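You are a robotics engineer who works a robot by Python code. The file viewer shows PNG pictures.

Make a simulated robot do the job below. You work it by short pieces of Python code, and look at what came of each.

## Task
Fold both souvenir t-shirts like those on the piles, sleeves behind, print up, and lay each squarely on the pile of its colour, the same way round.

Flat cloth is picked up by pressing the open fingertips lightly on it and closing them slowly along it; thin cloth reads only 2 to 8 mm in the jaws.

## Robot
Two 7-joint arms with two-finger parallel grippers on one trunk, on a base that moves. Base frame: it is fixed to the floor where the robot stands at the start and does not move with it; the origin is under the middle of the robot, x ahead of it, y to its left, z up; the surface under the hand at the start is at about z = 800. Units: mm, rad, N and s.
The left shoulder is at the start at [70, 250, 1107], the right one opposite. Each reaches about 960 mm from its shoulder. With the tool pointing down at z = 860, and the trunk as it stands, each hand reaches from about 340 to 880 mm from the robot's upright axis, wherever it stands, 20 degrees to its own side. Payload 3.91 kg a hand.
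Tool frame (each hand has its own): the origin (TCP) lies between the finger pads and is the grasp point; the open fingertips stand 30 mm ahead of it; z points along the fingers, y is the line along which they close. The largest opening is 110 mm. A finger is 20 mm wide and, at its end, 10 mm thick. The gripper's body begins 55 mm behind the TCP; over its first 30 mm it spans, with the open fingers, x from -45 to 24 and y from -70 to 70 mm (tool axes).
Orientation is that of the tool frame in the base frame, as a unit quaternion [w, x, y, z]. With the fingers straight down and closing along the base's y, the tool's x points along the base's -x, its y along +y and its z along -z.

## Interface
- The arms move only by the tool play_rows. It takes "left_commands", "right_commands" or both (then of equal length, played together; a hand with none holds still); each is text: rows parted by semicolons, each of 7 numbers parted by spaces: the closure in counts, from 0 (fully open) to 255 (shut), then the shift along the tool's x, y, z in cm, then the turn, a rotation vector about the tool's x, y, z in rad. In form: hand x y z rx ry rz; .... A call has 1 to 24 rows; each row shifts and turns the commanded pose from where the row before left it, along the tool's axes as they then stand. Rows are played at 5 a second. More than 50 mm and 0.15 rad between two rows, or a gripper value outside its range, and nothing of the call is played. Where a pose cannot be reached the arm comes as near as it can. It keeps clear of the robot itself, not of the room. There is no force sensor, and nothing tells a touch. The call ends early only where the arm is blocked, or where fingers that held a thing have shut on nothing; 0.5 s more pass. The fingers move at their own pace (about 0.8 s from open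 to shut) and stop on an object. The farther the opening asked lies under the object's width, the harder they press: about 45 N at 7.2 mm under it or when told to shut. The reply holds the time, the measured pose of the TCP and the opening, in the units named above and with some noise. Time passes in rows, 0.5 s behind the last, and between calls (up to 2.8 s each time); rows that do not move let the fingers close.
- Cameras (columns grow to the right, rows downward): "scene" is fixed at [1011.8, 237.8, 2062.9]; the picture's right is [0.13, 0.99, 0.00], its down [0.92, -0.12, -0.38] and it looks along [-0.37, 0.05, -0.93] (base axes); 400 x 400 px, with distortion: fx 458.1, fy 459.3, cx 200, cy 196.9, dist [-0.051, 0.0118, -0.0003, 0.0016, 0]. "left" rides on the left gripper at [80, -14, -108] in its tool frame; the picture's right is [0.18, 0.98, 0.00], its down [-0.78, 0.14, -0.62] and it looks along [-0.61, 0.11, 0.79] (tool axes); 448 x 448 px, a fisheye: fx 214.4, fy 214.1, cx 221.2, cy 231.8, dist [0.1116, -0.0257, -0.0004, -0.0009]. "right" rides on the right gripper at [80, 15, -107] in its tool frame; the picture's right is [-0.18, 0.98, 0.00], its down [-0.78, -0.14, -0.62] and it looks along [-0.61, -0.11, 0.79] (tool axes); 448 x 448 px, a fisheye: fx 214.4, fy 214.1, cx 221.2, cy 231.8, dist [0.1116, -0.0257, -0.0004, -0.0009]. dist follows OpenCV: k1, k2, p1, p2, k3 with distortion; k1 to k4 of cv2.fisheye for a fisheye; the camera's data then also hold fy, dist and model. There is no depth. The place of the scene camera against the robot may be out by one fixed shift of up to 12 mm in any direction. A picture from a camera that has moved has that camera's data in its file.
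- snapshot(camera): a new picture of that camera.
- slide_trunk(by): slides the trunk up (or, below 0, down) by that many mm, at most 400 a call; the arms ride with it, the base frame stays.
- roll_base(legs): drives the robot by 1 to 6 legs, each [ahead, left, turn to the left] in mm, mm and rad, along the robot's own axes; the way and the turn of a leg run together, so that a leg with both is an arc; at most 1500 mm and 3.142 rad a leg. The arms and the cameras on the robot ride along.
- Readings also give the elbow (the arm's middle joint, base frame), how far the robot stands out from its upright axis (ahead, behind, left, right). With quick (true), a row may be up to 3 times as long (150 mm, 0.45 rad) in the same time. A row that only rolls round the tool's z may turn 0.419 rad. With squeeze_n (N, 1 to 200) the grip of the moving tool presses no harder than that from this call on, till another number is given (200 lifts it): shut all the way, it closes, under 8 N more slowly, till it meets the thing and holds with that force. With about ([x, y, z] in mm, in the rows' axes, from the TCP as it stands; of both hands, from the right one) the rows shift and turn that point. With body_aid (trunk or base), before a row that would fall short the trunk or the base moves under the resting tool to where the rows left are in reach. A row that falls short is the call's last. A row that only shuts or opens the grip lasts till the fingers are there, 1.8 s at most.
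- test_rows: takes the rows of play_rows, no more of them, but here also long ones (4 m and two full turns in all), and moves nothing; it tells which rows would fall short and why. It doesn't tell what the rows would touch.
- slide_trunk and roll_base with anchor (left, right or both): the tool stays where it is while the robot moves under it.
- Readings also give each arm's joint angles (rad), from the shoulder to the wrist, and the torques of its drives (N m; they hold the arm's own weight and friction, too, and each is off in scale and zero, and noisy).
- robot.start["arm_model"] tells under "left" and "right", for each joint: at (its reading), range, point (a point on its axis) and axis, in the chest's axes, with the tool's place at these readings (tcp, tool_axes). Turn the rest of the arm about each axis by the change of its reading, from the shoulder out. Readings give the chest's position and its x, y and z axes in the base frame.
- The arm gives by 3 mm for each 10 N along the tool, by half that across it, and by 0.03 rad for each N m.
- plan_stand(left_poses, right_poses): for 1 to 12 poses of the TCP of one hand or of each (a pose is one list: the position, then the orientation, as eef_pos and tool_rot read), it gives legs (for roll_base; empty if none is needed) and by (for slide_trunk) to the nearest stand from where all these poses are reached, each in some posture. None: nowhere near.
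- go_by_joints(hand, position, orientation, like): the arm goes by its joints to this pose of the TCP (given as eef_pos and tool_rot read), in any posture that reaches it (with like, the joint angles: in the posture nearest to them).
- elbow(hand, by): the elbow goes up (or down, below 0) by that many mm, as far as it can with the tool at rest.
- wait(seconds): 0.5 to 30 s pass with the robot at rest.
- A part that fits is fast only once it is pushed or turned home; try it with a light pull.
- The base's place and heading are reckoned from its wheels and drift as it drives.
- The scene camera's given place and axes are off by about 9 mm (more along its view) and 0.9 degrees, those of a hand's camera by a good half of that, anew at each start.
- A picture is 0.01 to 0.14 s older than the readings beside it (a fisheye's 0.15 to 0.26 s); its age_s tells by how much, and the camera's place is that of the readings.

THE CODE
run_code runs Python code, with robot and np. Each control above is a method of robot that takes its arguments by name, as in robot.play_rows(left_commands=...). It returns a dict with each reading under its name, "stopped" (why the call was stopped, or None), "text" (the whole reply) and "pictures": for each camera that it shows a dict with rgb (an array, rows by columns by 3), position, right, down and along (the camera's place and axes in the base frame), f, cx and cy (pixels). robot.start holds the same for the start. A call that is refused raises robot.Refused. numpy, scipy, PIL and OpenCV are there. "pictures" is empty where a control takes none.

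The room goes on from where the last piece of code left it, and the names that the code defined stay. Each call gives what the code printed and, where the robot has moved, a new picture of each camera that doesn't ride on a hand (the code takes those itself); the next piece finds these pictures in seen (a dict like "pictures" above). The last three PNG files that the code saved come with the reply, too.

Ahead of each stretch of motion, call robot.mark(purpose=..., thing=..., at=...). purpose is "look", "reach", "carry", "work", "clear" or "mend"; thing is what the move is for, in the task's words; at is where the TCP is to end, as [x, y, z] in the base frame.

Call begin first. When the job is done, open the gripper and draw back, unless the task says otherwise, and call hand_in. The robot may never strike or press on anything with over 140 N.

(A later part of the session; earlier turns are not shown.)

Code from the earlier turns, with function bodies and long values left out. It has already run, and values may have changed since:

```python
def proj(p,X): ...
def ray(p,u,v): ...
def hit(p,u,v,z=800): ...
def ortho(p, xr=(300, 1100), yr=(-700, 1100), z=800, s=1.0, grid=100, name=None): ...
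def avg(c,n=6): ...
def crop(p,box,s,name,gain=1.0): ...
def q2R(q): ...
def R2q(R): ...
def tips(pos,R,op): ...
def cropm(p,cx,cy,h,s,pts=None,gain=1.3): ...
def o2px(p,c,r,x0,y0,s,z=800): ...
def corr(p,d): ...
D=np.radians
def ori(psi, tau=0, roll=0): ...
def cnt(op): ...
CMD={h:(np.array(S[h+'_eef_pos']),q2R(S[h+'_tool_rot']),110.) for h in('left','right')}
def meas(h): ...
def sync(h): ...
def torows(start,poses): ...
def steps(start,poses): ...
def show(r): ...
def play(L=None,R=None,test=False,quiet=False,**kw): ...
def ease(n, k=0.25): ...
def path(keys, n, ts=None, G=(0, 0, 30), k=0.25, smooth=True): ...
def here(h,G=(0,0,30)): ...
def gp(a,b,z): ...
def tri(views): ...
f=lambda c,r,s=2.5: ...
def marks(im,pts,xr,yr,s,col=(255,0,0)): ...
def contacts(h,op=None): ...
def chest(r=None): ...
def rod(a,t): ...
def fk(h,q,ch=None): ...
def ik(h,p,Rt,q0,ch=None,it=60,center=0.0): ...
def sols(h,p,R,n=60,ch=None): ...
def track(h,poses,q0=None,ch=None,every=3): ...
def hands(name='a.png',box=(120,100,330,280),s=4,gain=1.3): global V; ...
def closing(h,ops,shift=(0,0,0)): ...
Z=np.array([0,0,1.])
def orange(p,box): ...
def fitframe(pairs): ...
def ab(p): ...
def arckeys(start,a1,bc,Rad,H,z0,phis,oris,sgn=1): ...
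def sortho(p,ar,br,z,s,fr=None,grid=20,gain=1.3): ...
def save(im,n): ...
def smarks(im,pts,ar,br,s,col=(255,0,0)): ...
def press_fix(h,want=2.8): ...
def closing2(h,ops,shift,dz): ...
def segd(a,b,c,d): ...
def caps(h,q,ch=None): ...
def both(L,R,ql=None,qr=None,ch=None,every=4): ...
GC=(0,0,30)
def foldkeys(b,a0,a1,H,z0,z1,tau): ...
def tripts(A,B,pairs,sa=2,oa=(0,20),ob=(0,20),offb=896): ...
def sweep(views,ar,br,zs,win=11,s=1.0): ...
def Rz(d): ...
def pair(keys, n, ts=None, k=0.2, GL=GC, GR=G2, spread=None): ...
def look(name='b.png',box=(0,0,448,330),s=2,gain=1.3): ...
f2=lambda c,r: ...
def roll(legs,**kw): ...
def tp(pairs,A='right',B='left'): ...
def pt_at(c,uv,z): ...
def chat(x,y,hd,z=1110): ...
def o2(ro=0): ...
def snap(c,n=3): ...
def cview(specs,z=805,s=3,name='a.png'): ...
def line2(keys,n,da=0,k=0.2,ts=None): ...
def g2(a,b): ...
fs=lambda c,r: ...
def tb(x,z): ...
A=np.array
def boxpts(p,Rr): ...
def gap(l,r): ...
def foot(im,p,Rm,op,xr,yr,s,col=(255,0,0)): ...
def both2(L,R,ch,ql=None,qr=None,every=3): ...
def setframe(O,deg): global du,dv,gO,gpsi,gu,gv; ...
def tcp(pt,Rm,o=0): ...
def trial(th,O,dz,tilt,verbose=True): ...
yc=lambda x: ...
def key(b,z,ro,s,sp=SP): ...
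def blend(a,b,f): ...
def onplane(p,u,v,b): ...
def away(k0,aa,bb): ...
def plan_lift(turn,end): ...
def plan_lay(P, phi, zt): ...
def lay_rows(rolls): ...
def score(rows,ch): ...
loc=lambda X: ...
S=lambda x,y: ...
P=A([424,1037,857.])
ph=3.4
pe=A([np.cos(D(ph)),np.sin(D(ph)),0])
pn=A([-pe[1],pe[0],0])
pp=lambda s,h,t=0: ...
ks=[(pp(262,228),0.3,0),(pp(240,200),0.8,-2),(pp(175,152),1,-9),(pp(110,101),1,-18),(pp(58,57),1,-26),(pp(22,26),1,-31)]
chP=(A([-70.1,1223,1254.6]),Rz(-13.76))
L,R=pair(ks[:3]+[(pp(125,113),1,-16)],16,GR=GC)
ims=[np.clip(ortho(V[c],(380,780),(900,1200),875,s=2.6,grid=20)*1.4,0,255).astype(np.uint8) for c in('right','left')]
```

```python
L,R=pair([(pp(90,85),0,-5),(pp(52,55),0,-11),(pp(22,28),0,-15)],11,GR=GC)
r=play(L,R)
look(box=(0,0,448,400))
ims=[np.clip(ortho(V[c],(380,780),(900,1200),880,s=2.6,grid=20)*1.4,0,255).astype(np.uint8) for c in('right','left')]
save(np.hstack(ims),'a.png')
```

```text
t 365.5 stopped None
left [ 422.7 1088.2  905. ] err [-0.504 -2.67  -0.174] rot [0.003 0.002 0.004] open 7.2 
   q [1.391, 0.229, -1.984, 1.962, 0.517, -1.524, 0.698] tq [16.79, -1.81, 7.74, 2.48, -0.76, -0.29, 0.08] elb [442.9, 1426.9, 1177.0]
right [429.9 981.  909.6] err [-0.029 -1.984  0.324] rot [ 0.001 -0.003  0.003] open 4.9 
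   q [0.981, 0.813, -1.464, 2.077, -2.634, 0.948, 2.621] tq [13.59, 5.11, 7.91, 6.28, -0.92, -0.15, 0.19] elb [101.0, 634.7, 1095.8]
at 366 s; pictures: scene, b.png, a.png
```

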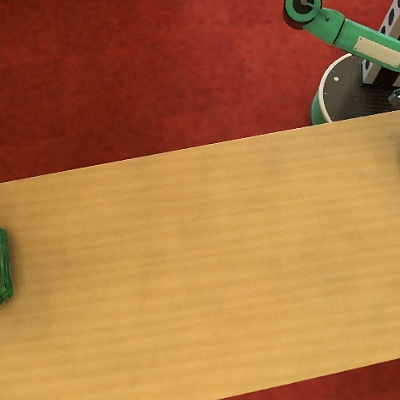

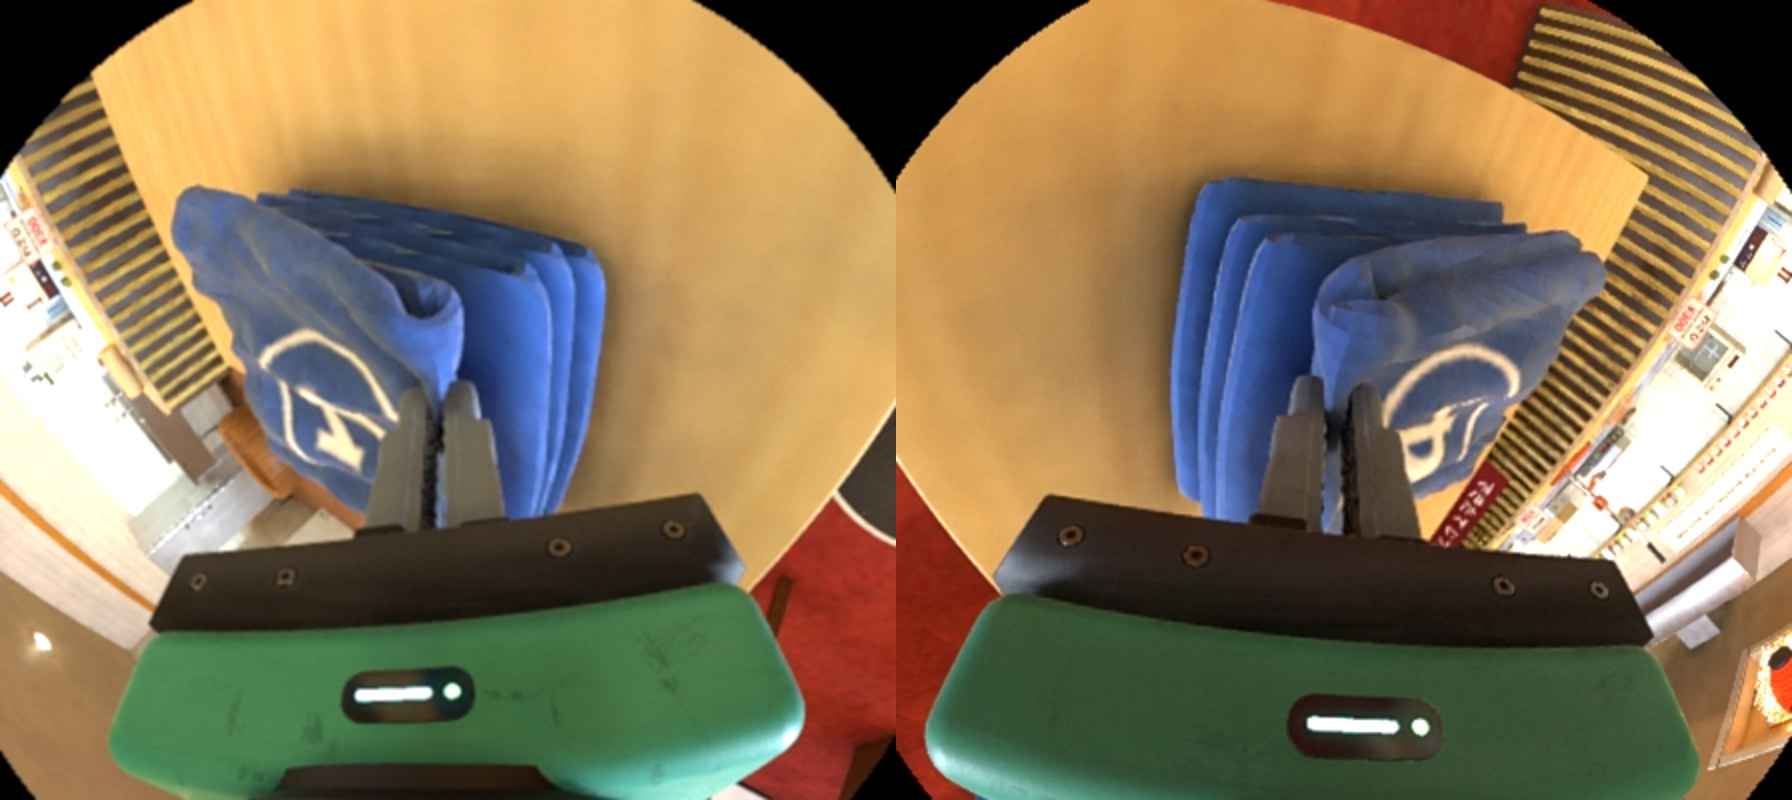

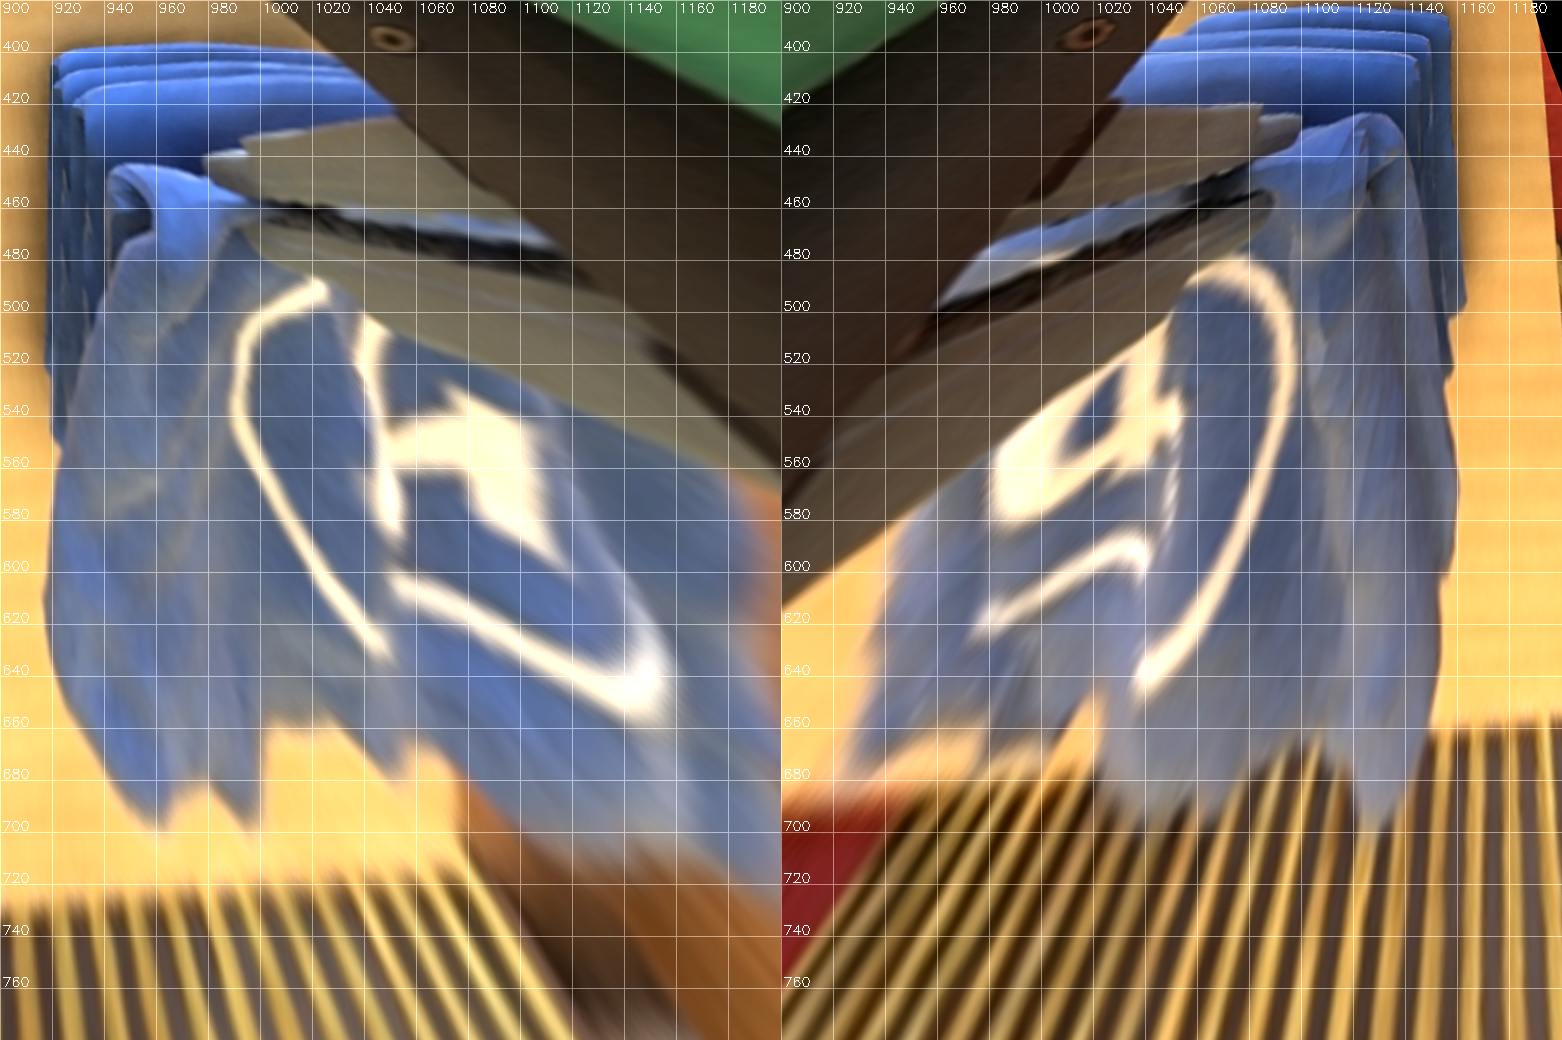

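```python
L,R=pair([(pp(12,27,2.5),0,0)],3,GR=GC)
def rel(T):
    p,Rm,_=T[-1]; return T+[(p,Rm,o) for o in(14,26,32,32)]
L=rel(L); R=rel(R)
r=play(L,R,quiet=True)
L,R=pair([(pp(-16,50,2.5),0,0),(pp(-25,100,2.5),0,6),(pp(40,175,2.5),0,24),(pp(110,200,2),0,38)],18,GR=GC,ts=[0,0.22,0.45,0.75,1])
print(steps(CMD['left'],L)); both2(L,R,chP,every=6)
robot.mark(purpose="clear",thing="folded blue t-shirt on its pile",at=list(map(float,L[-1][0])))
r=play(L,R)
look(box=(0,0,448,330))
ims=[np.clip(ortho(V[c],(380,720),(900,1200),885,s=2.6,grid=20)*1.4,0,255).astype(np.uint8) for c in('right','left')]
save(np.hstack(ims),'a.png')
```

```text
[26.934  0.076]
0 [ 1.36  0.23 -1.98  1.99  0.5  -1.55  0.7 ] [ 0.87  0.82 -1.36  2.11 -2.65  1.    2.56] [0.0, 0.0] 48 ('wrist', 'body') [ 444. 1428. 1169.] [  85.  640. 1071.]
6 [ 1.38  0.24 -1.84  2.1   0.61 -1.67  0.67] [ 0.64  0.77 -0.96  2.25 -2.52  1.28  2.36] [0.0, 0.0] 48 ('wrist', 'body') [ 445. 1430. 1176.] [  52.  659. 1022.]
12 [ 1.58  0.4  -1.63  1.93  1.23 -1.42  0.31] [ 1.12  0.6  -1.04  1.91 -1.94  1.61  2.36] [0.0, 0.0] 48 ('wrist', 'body') [ 451. 1492. 1258.] [ 187.  684. 1117.]
17 [ 1.59  0.41 -1.56  1.62  1.54 -1.41 -0.03] [ 1.46  0.46 -1.35  1.49 -1.59  1.58  2.26] [0.0, 0.0] 48 ('wrist', 'body') [ 451. 1497. 1263.] [ 250.  719. 1218.]
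t 376.9 stopped None
left [ 528.6 1097.7 1083.8] err [-0.165 -1.716 -0.75 ] rot [-0.001  0.003  0.001] open 32.3 
   q [1.559, 0.414, -1.503, 1.63, 1.511, -1.452, -0.024] tq [19.88, 0.4, 8.88, -0.01, -0.18, 0.15, 0.09] elb [448.0, 1497.0, 1250.0]
right [ 534.7  989.8 1088.4] err [-0.604 -1.71  -0.017] rot [0.003 0.002 0.001] open 31.9 
   q [1.45, 0.468, -1.325, 1.503, -1.593, 1.593, 2.265] tq [20.94, 1.37, 9.56, 2.36, -0.51, -0.05, 0.21] elb [247.0, 717.0, 1214.0]
at 377 s; pictures: scene, b.png, a.png
```

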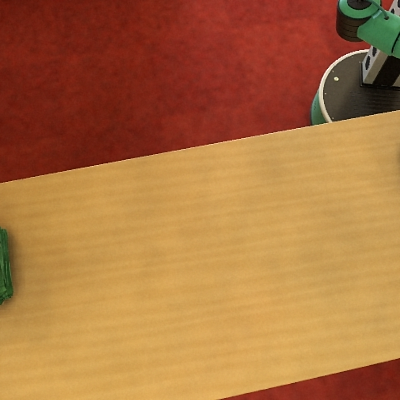

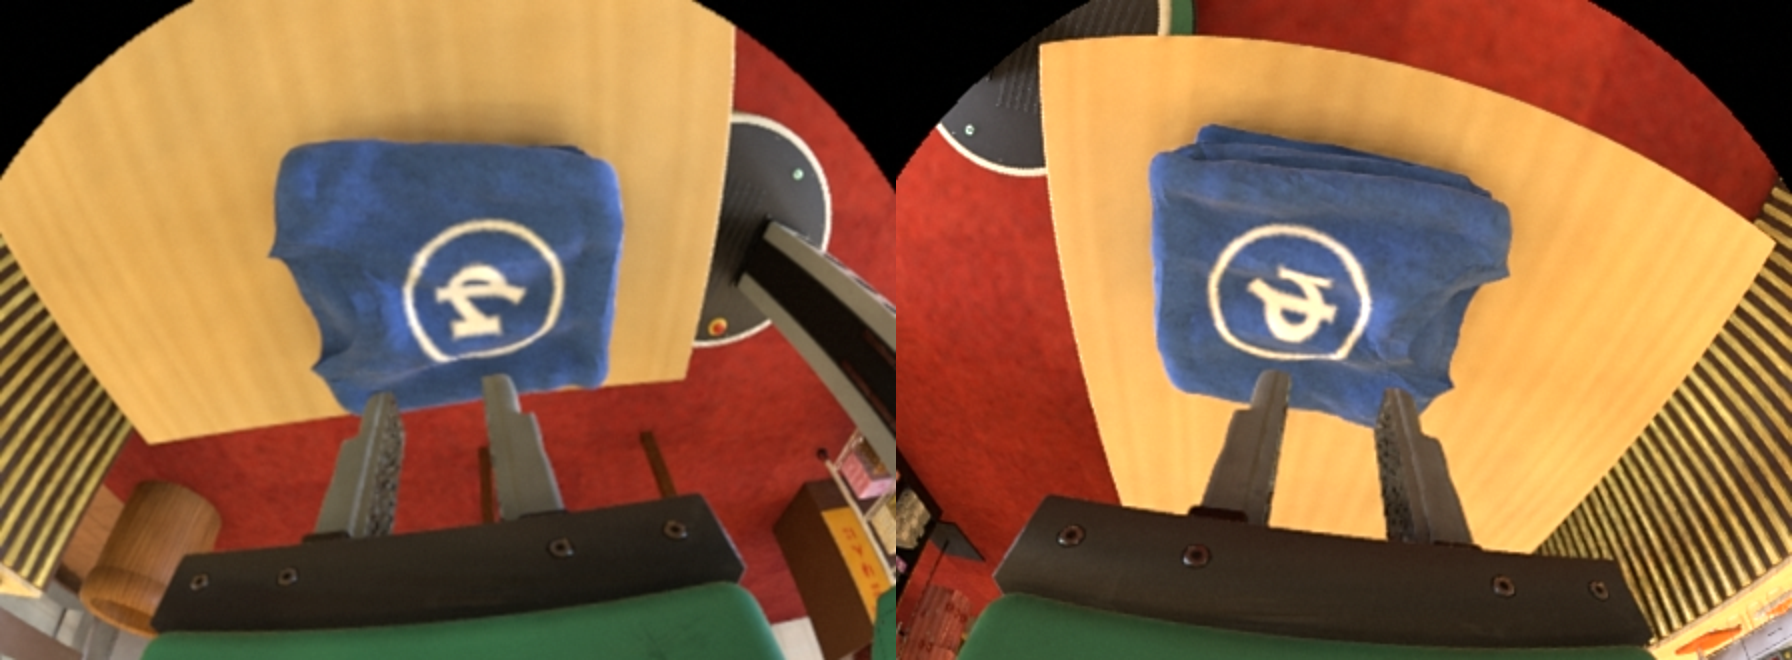

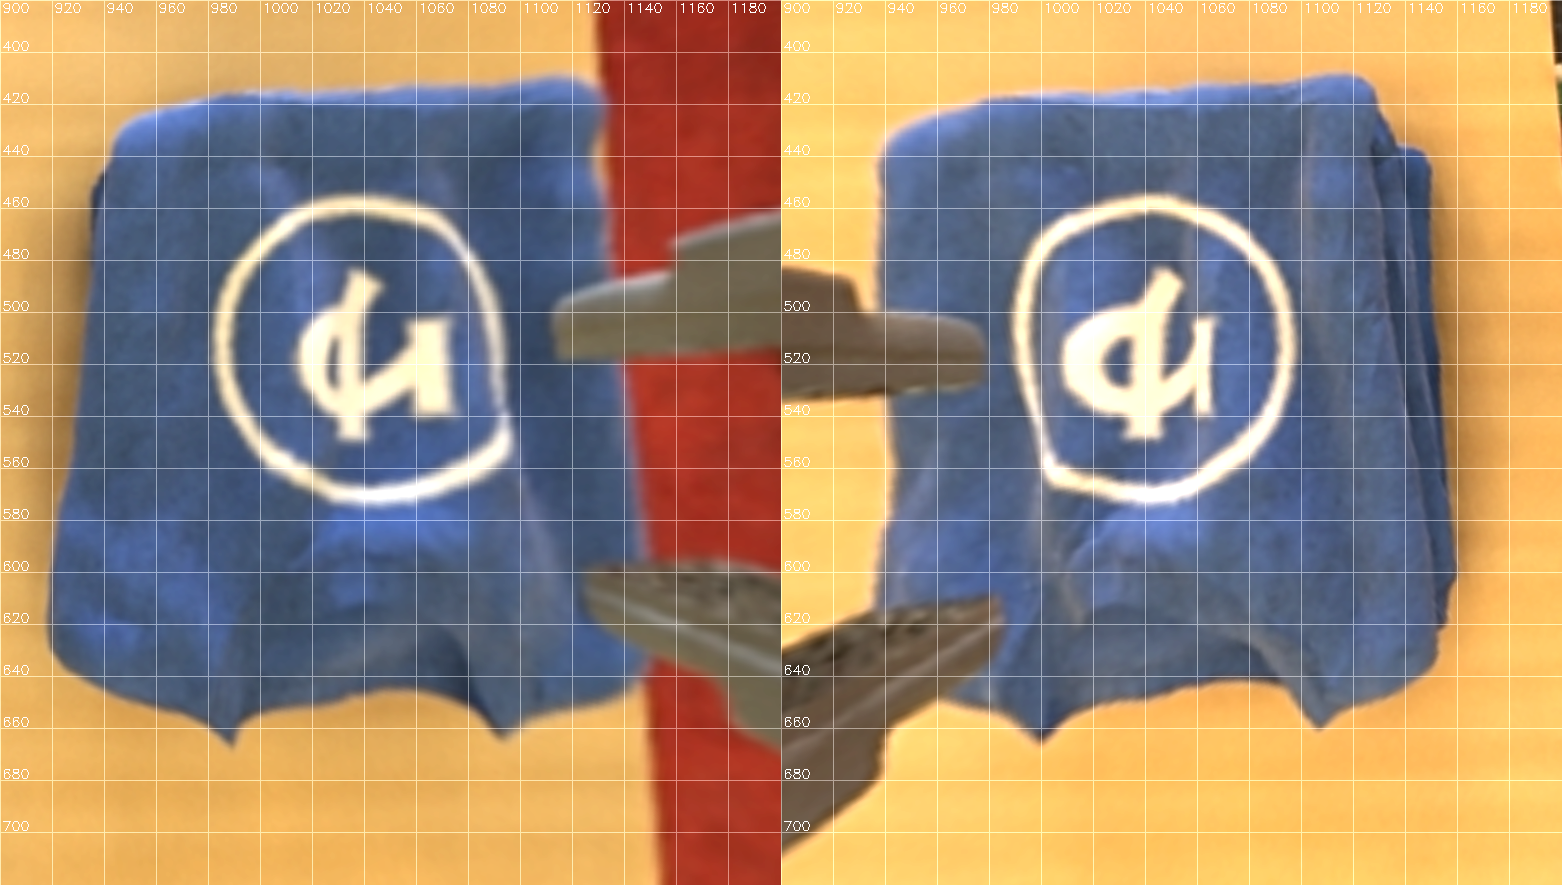

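```python
tp({'stem end':((522,294),(1250,285)),'tail':((437,296),(1336,313)),'bar':((498,333),(1282,268)),'bar2':((453,337),(1325,277)),
    'R collar tip':((268,256),(1454,388)),'L collar tip':((312,369),(1509,276)),
    'ring top':((407,300),(1370,300)),'ring bottom':((562,285),(1212,285))})
ims=[]
for z in (870,885,900):
    ims.append(np.vstack([np.clip(ortho(V[c],(390,690),(900,1180),z,s=2,grid=20)*1.5,0,255).astype(np.uint8) for c in('right','left')]))
save(np.hstack(ims),'a.png')
crop(V['right'],(120,55,330,225),6,'c.png',1.6); crop(V['left'],(115,50,325,225),6,'b.png',1.6)
```

```text
stem end [ 484.1 1043.6  875.5] [0.4 0.5]
tail [ 549.5 1038.6  880.5] [0.2 0.2]
bar [ 504.2 1068.4  890.5] [0.3 0.3]
bar2 [ 536.5 1069.1  890.8] [1.9 2.2]
R collar tip [672.2 992.  873.8] [0. 0.]
L collar tip [ 669.3 1102.2  870.2] [0.5 0.6]
ring top [ 574.9 1047.9  863.9] [0. 0.]
ring bottom [ 455.  1037.4  875.1] [0.5 0.5]
at 377 s; pictures: a.png, c.png, b.png
```

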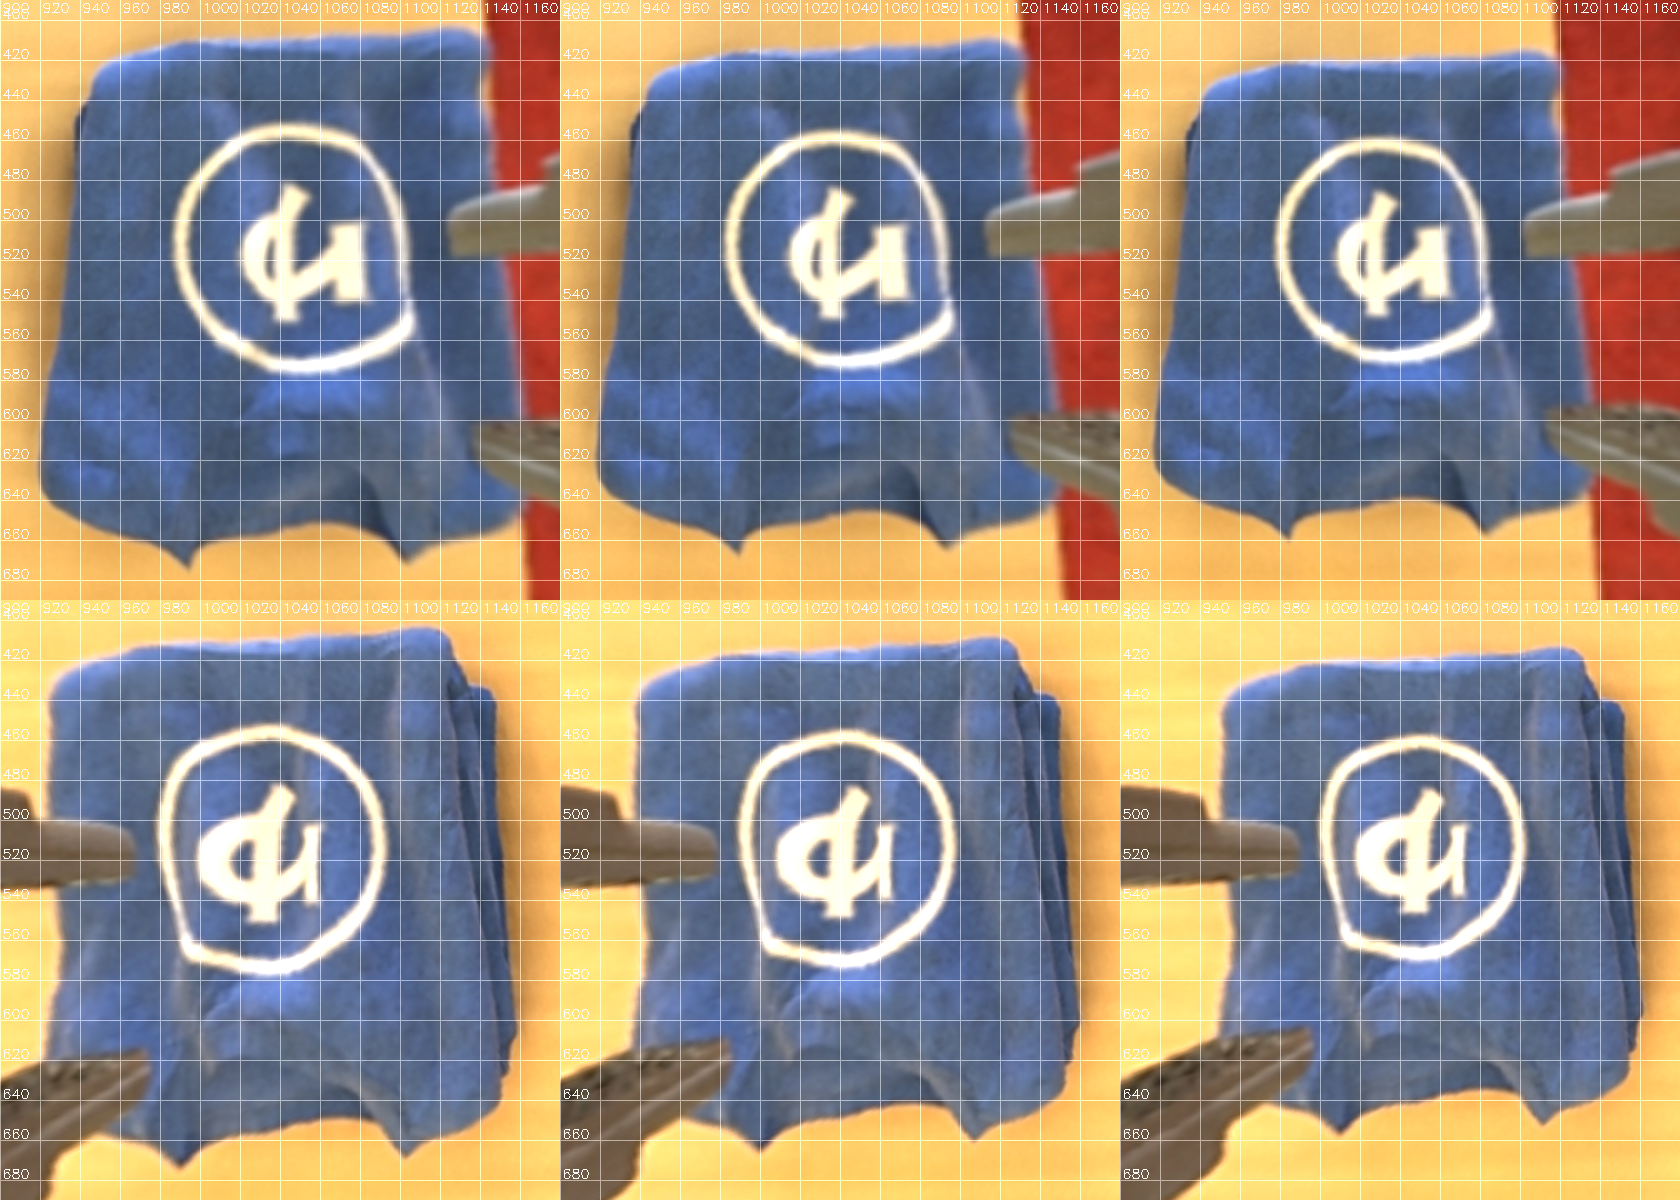

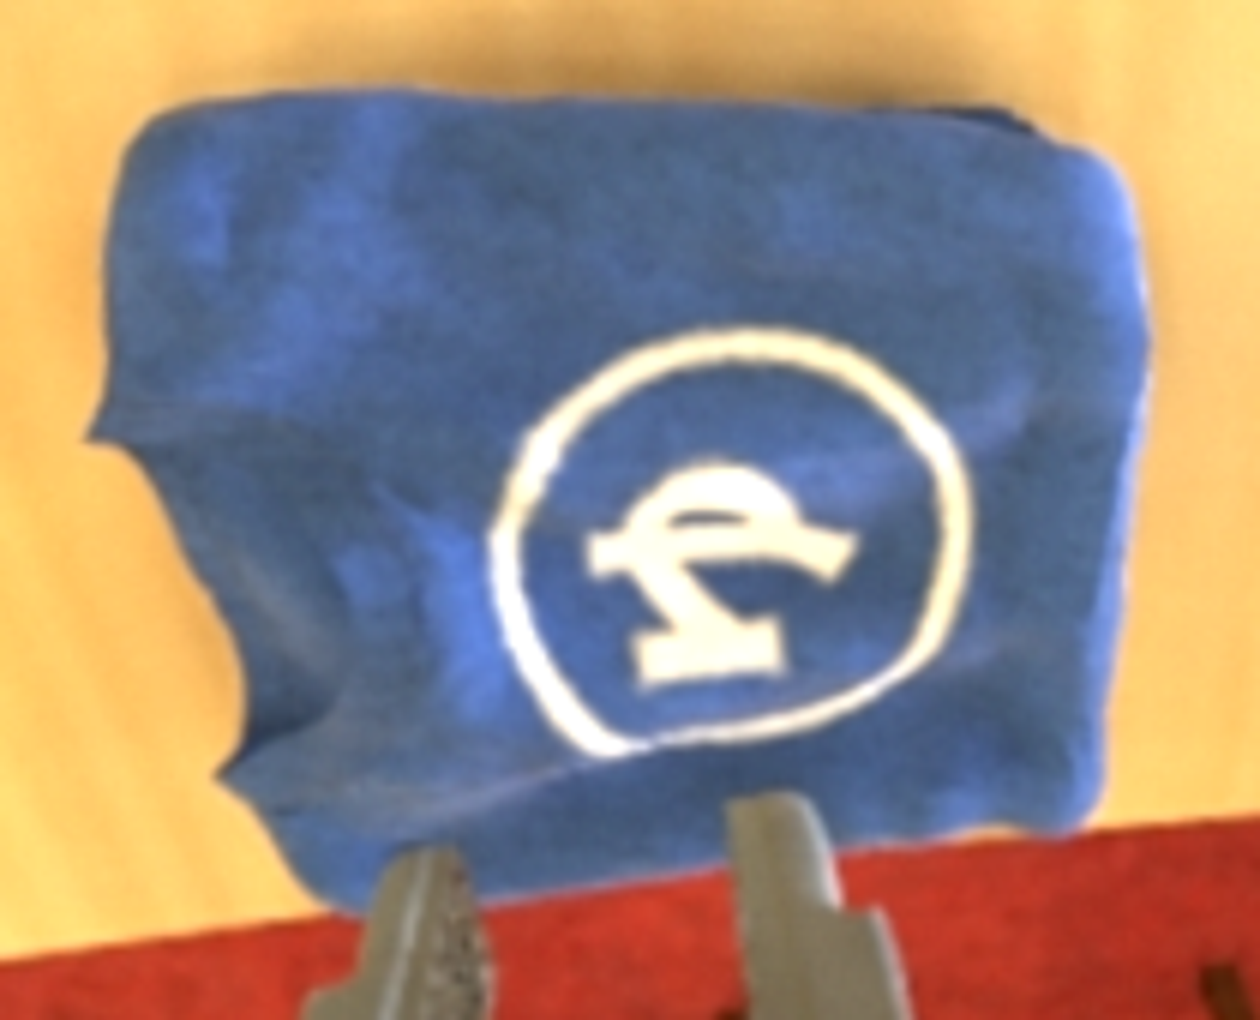

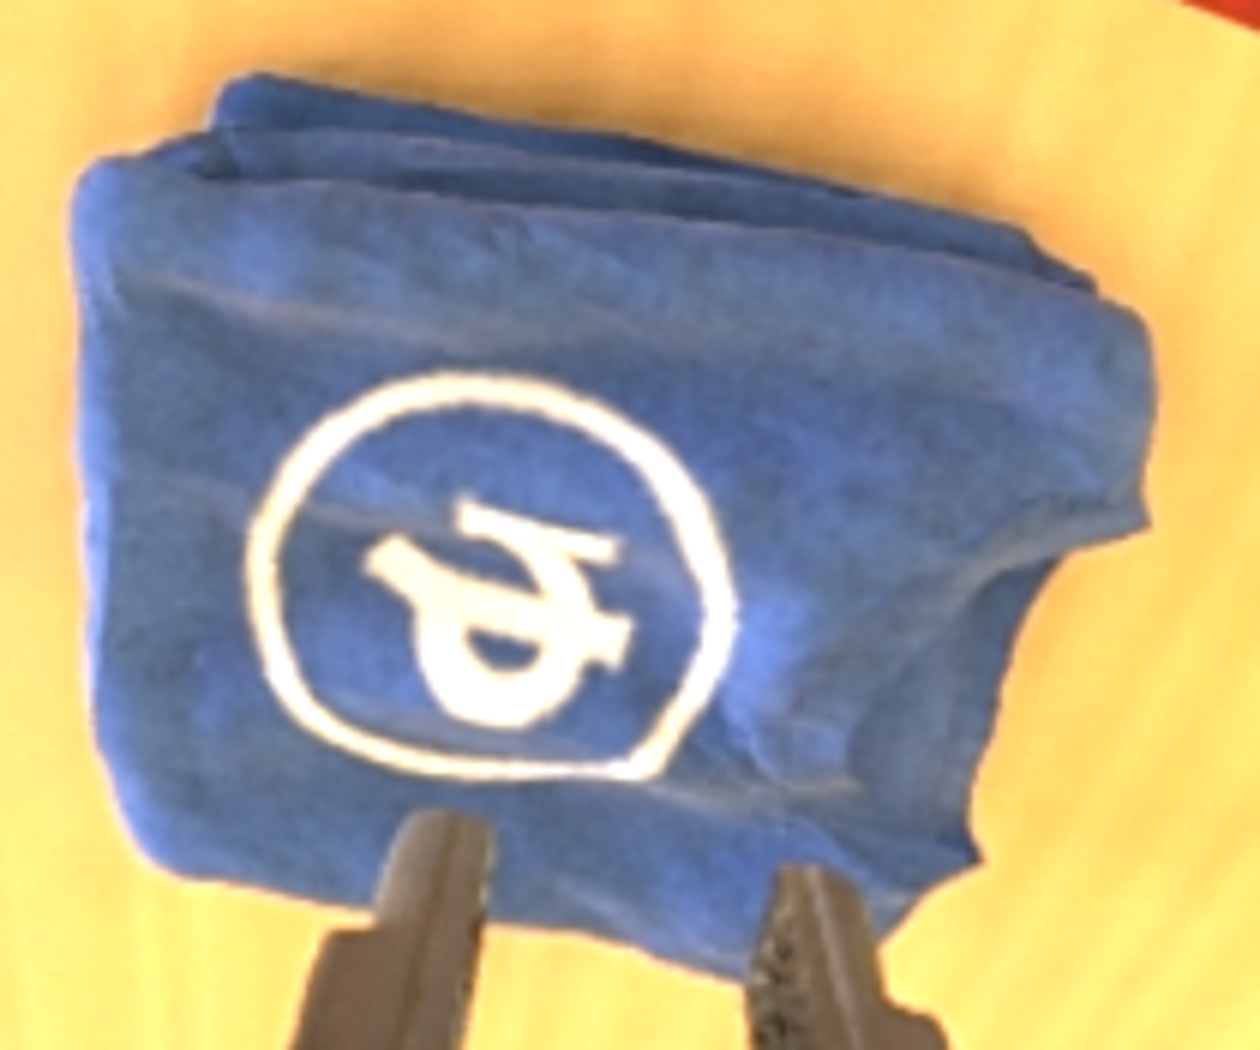

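```python
oP=ori(ph-270,0)
tgt=pp(183,14,-168)
R=path([here('right'),(pp(160,130,-135),ori(ph-270,4),46),(tgt,oP,50)],12,ts=[0,0.5,1])
Lh=[CMD['left']]*len(R)
both2(Lh,R,chP,every=4)
both2(Lh[:1],[tcp(pp(183,-5,-112),oP)],chP)
play(None,R,test=True)
```

```text
0 [ 1.56  0.41 -1.52  1.62  1.52 -1.44 -0.03] [ 1.47  0.47 -1.39  1.47 -1.57  1.56  2.24] [0.0, 0.0] 55 ('body', 'wrist') [ 451. 1497. 1253.] [ 250.  718. 1224.]
4 [ 1.58  0.41 -1.54  1.62  1.53 -1.42 -0.03] [ 1.52  0.44 -1.57  1.23 -1.53  1.49  2.05] [0.0, 0.0] 112 ('body', 'wrist') [ 451. 1497. 1260.] [ 257.  726. 1236.]
8 [ 1.59  0.41 -1.56  1.62  1.54 -1.41 -0.03] [ 1.44  0.37 -1.66  1.03 -1.58  1.39  1.93] [0.0, 0.0] 144 ('body', 'wrist') [ 451. 1497. 1264.] [ 270.  749. 1206.]
11 [ 1.59  0.41 -1.56  1.62  1.55 -1.4  -0.03] [ 1.38  0.33 -1.67  0.93 -1.62  1.33  1.89] [0.0, 0.0] 156 ('body', 'wrist') [ 451. 1497. 1265.] [ 275.  766. 1179.]
0 [ 1.56  0.41 -1.52  1.62  1.52 -1.44 -0.03] [ 1.28  0.26 -1.52  0.95 -1.79  1.39  1.97] [0.0, 0.0] 111 ('fing', 'wrist') [ 451. 1497. 1253.] [ 279.  792. 1143.]
{'right': array([26.379,  0.025])} 12
every row is in reach
at 377 s; pictures: scene
```

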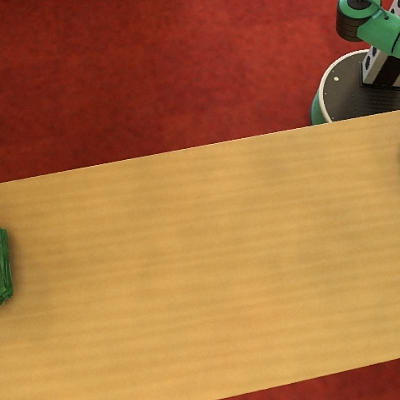

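```python
robot.mark(purpose="reach",thing="blue t-shirt (right edge at the shoulder, to square it with the pile)",at=list(map(float,tgt+Z*30)))
r=play(None,R)
look(box=(0,0,448,330))
crop(V['right'],(90,130,370,290),6,'c.png',1.7)
ims=[np.clip(ortho(V[c],(390,700),(880,1180),875,s=2.6,grid=20)*1.5,0,255).astype(np.uint8) for c in('right','left')]
save(np.hstack(ims),'a.png')
```

```text
t 379.7 stopped None
left [ 528.9 1097.8 1083.7] err [ 0.135 -1.616 -0.85 ] rot [0.001 0.002 0.003] open 32.3 
   q [1.559, 0.414, -1.503, 1.632, 1.51, -1.452, -0.024] tq [19.67, 0.07, 9.13, -0.38, 0.01, 0.1, 0.0] elb [448.0, 1497.0, 1250.0]
right [617.4 878.5 900.9] err [ 0.759 -1.649 -0.1  ] rot [0.006 0.    0.002] open 48.6 
   q [1.3, 0.337, -1.475, 0.949, -1.778, 1.421, 1.883] tq [24.77, 1.16, 6.55, 3.05, -0.59, 0.17, 0.3] elb [264.9, 763.0, 1151.9]
at 380 s; pictures: scene, b.png, c.png, a.png
```

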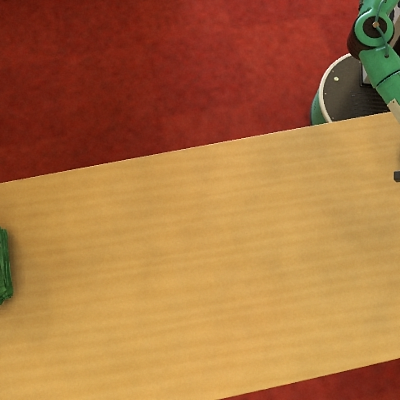

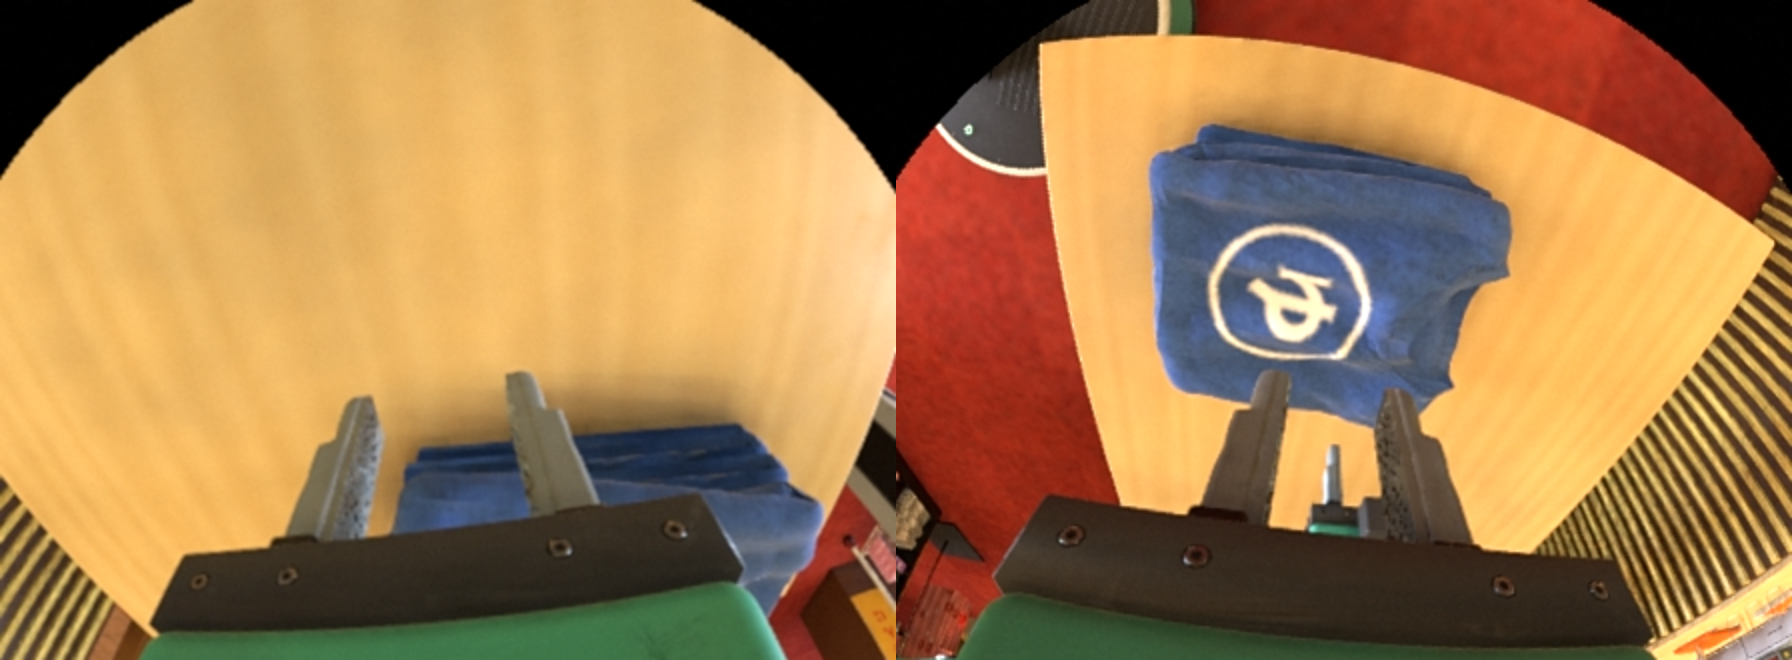

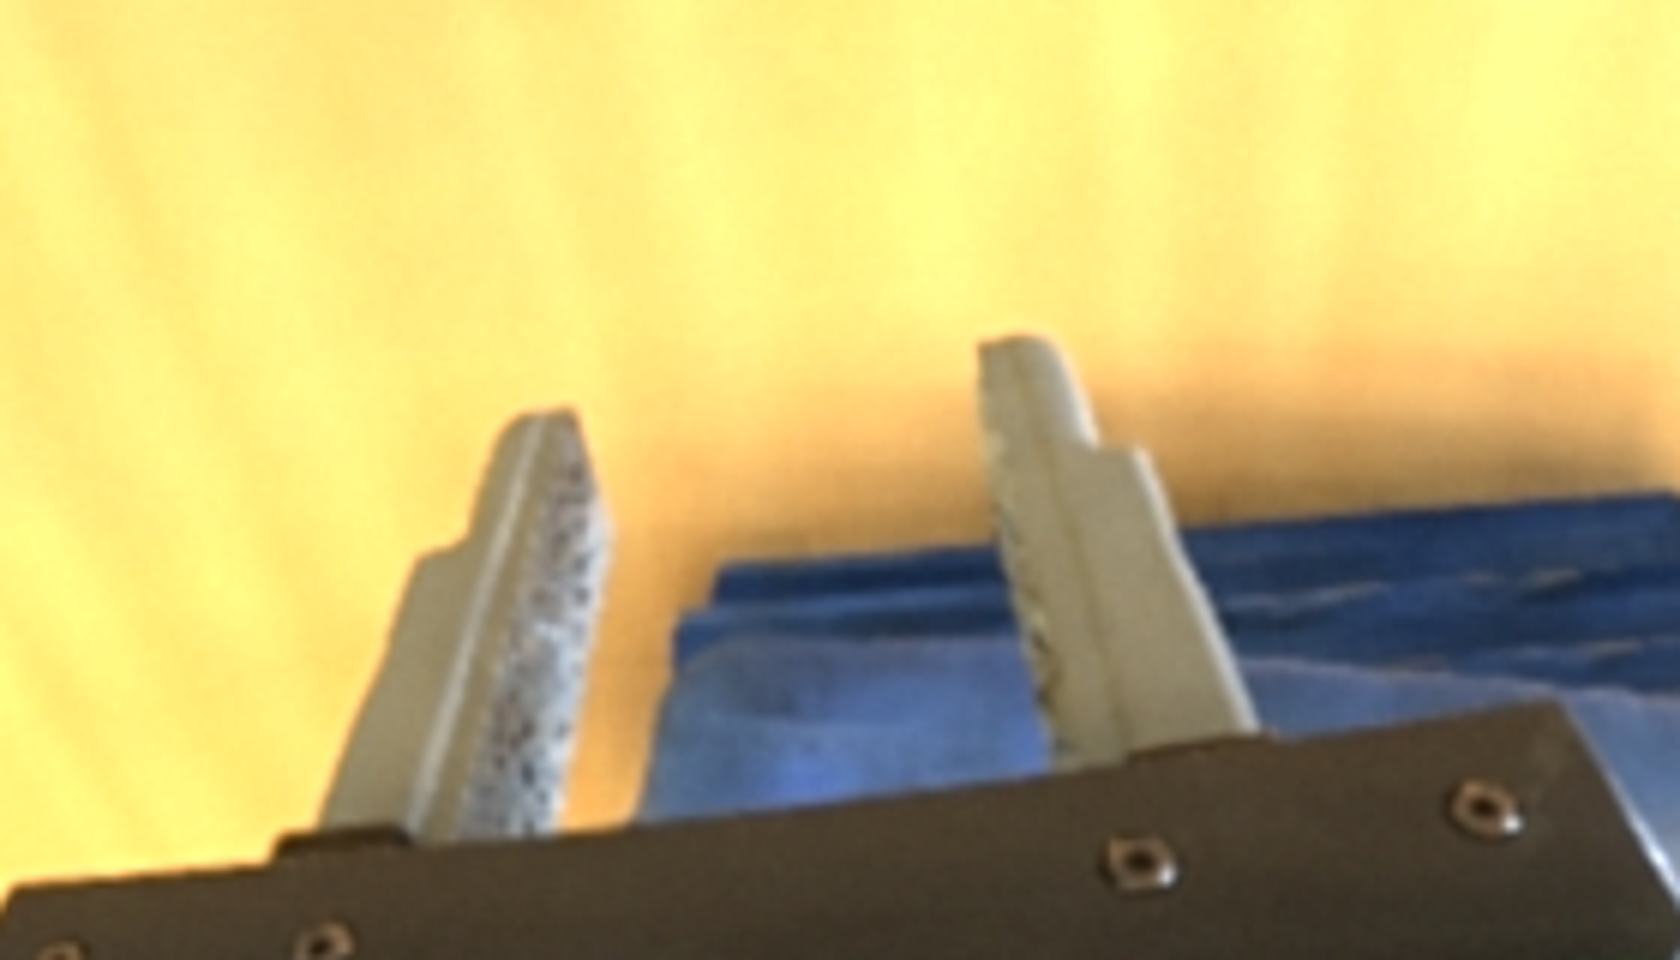

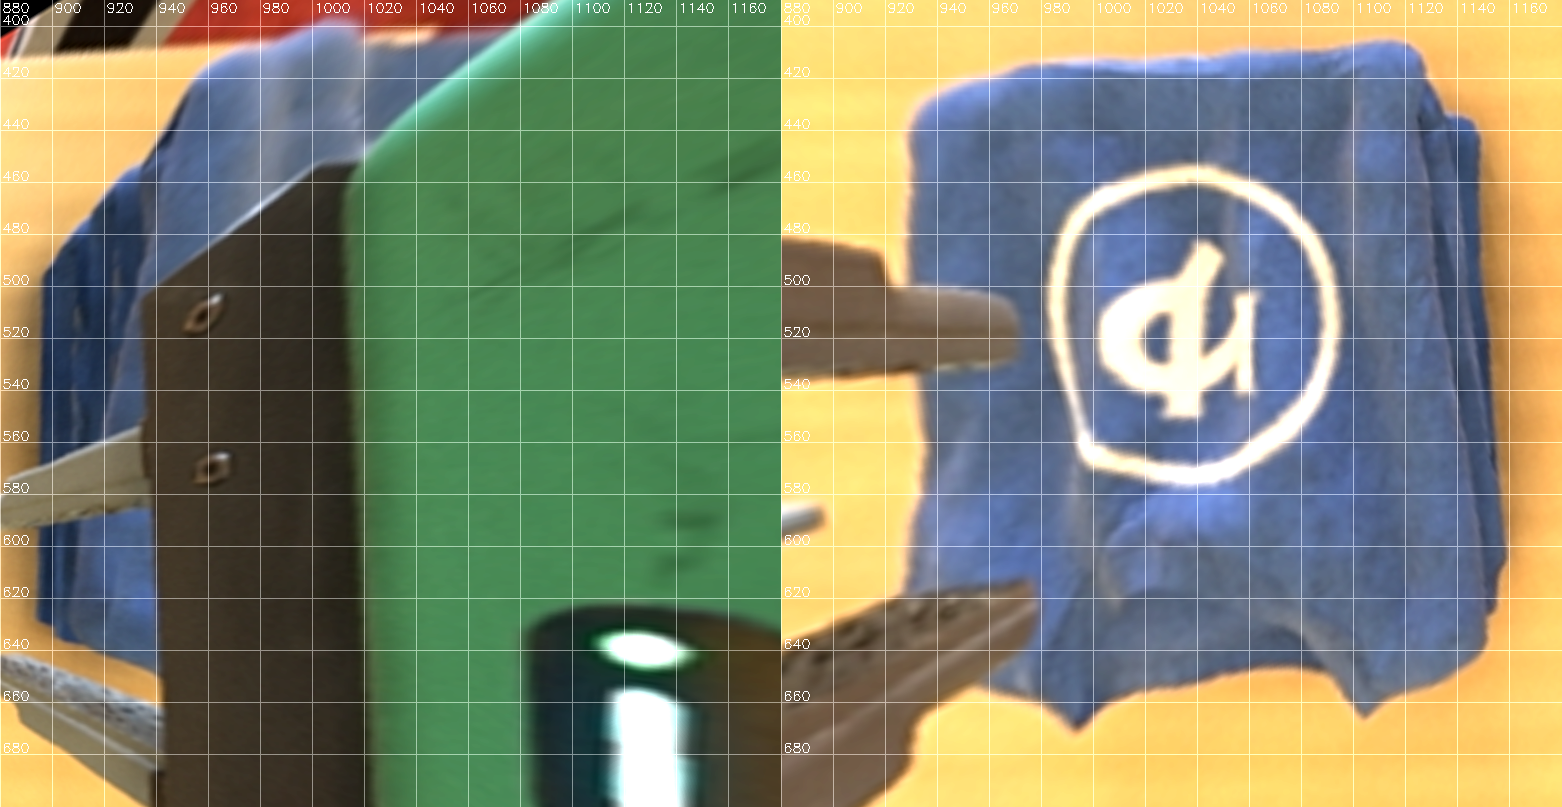

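```python
R=path([here('right'),(pp(164,-3,-146),oP,48),(pp(164,-3,-110),oP,48)],10,ts=[0,0.35,1])
robot.mark(purpose="work",thing="blue t-shirt (pat the right edge flush with the pile)",at=list(map(float,R[-1][0])))
r=play(None,R)
look(box=(0,0,448,330))
ims=[np.clip(ortho(V[c],(390,700),(880,1180),878,s=2.6,grid=20)*1.5,0,255).astype(np.uint8) for c in('right','left')]
save(np.hstack(ims),'a.png')
```

```text
t 382.5 stopped None
left [ 528.9 1097.8 1083.6] err [ 0.135 -1.616 -0.95 ] rot [0.001 0.002 0.003] open 32.3 
   q [1.559, 0.414, -1.503, 1.632, 1.511, -1.452, -0.024] tq [19.99, 0.08, 9.26, -0.13, -0.02, 0.09, 0.06] elb [448.0, 1497.0, 1250.0]
right [594.2 935.4 884.1] err [-0.035 -1.52   0.1  ] rot [ 0.001  0.001 -0.003] open 46.0 
   q [1.269, 0.321, -1.497, 1.08, -1.817, 1.414, 2.042] tq [23.38, 0.51, 6.76, 3.68, -0.45, 0.27, 0.31] elb [265.0, 770.1, 1140.1]
at 383 s; pictures: scene, b.png, a.png
```

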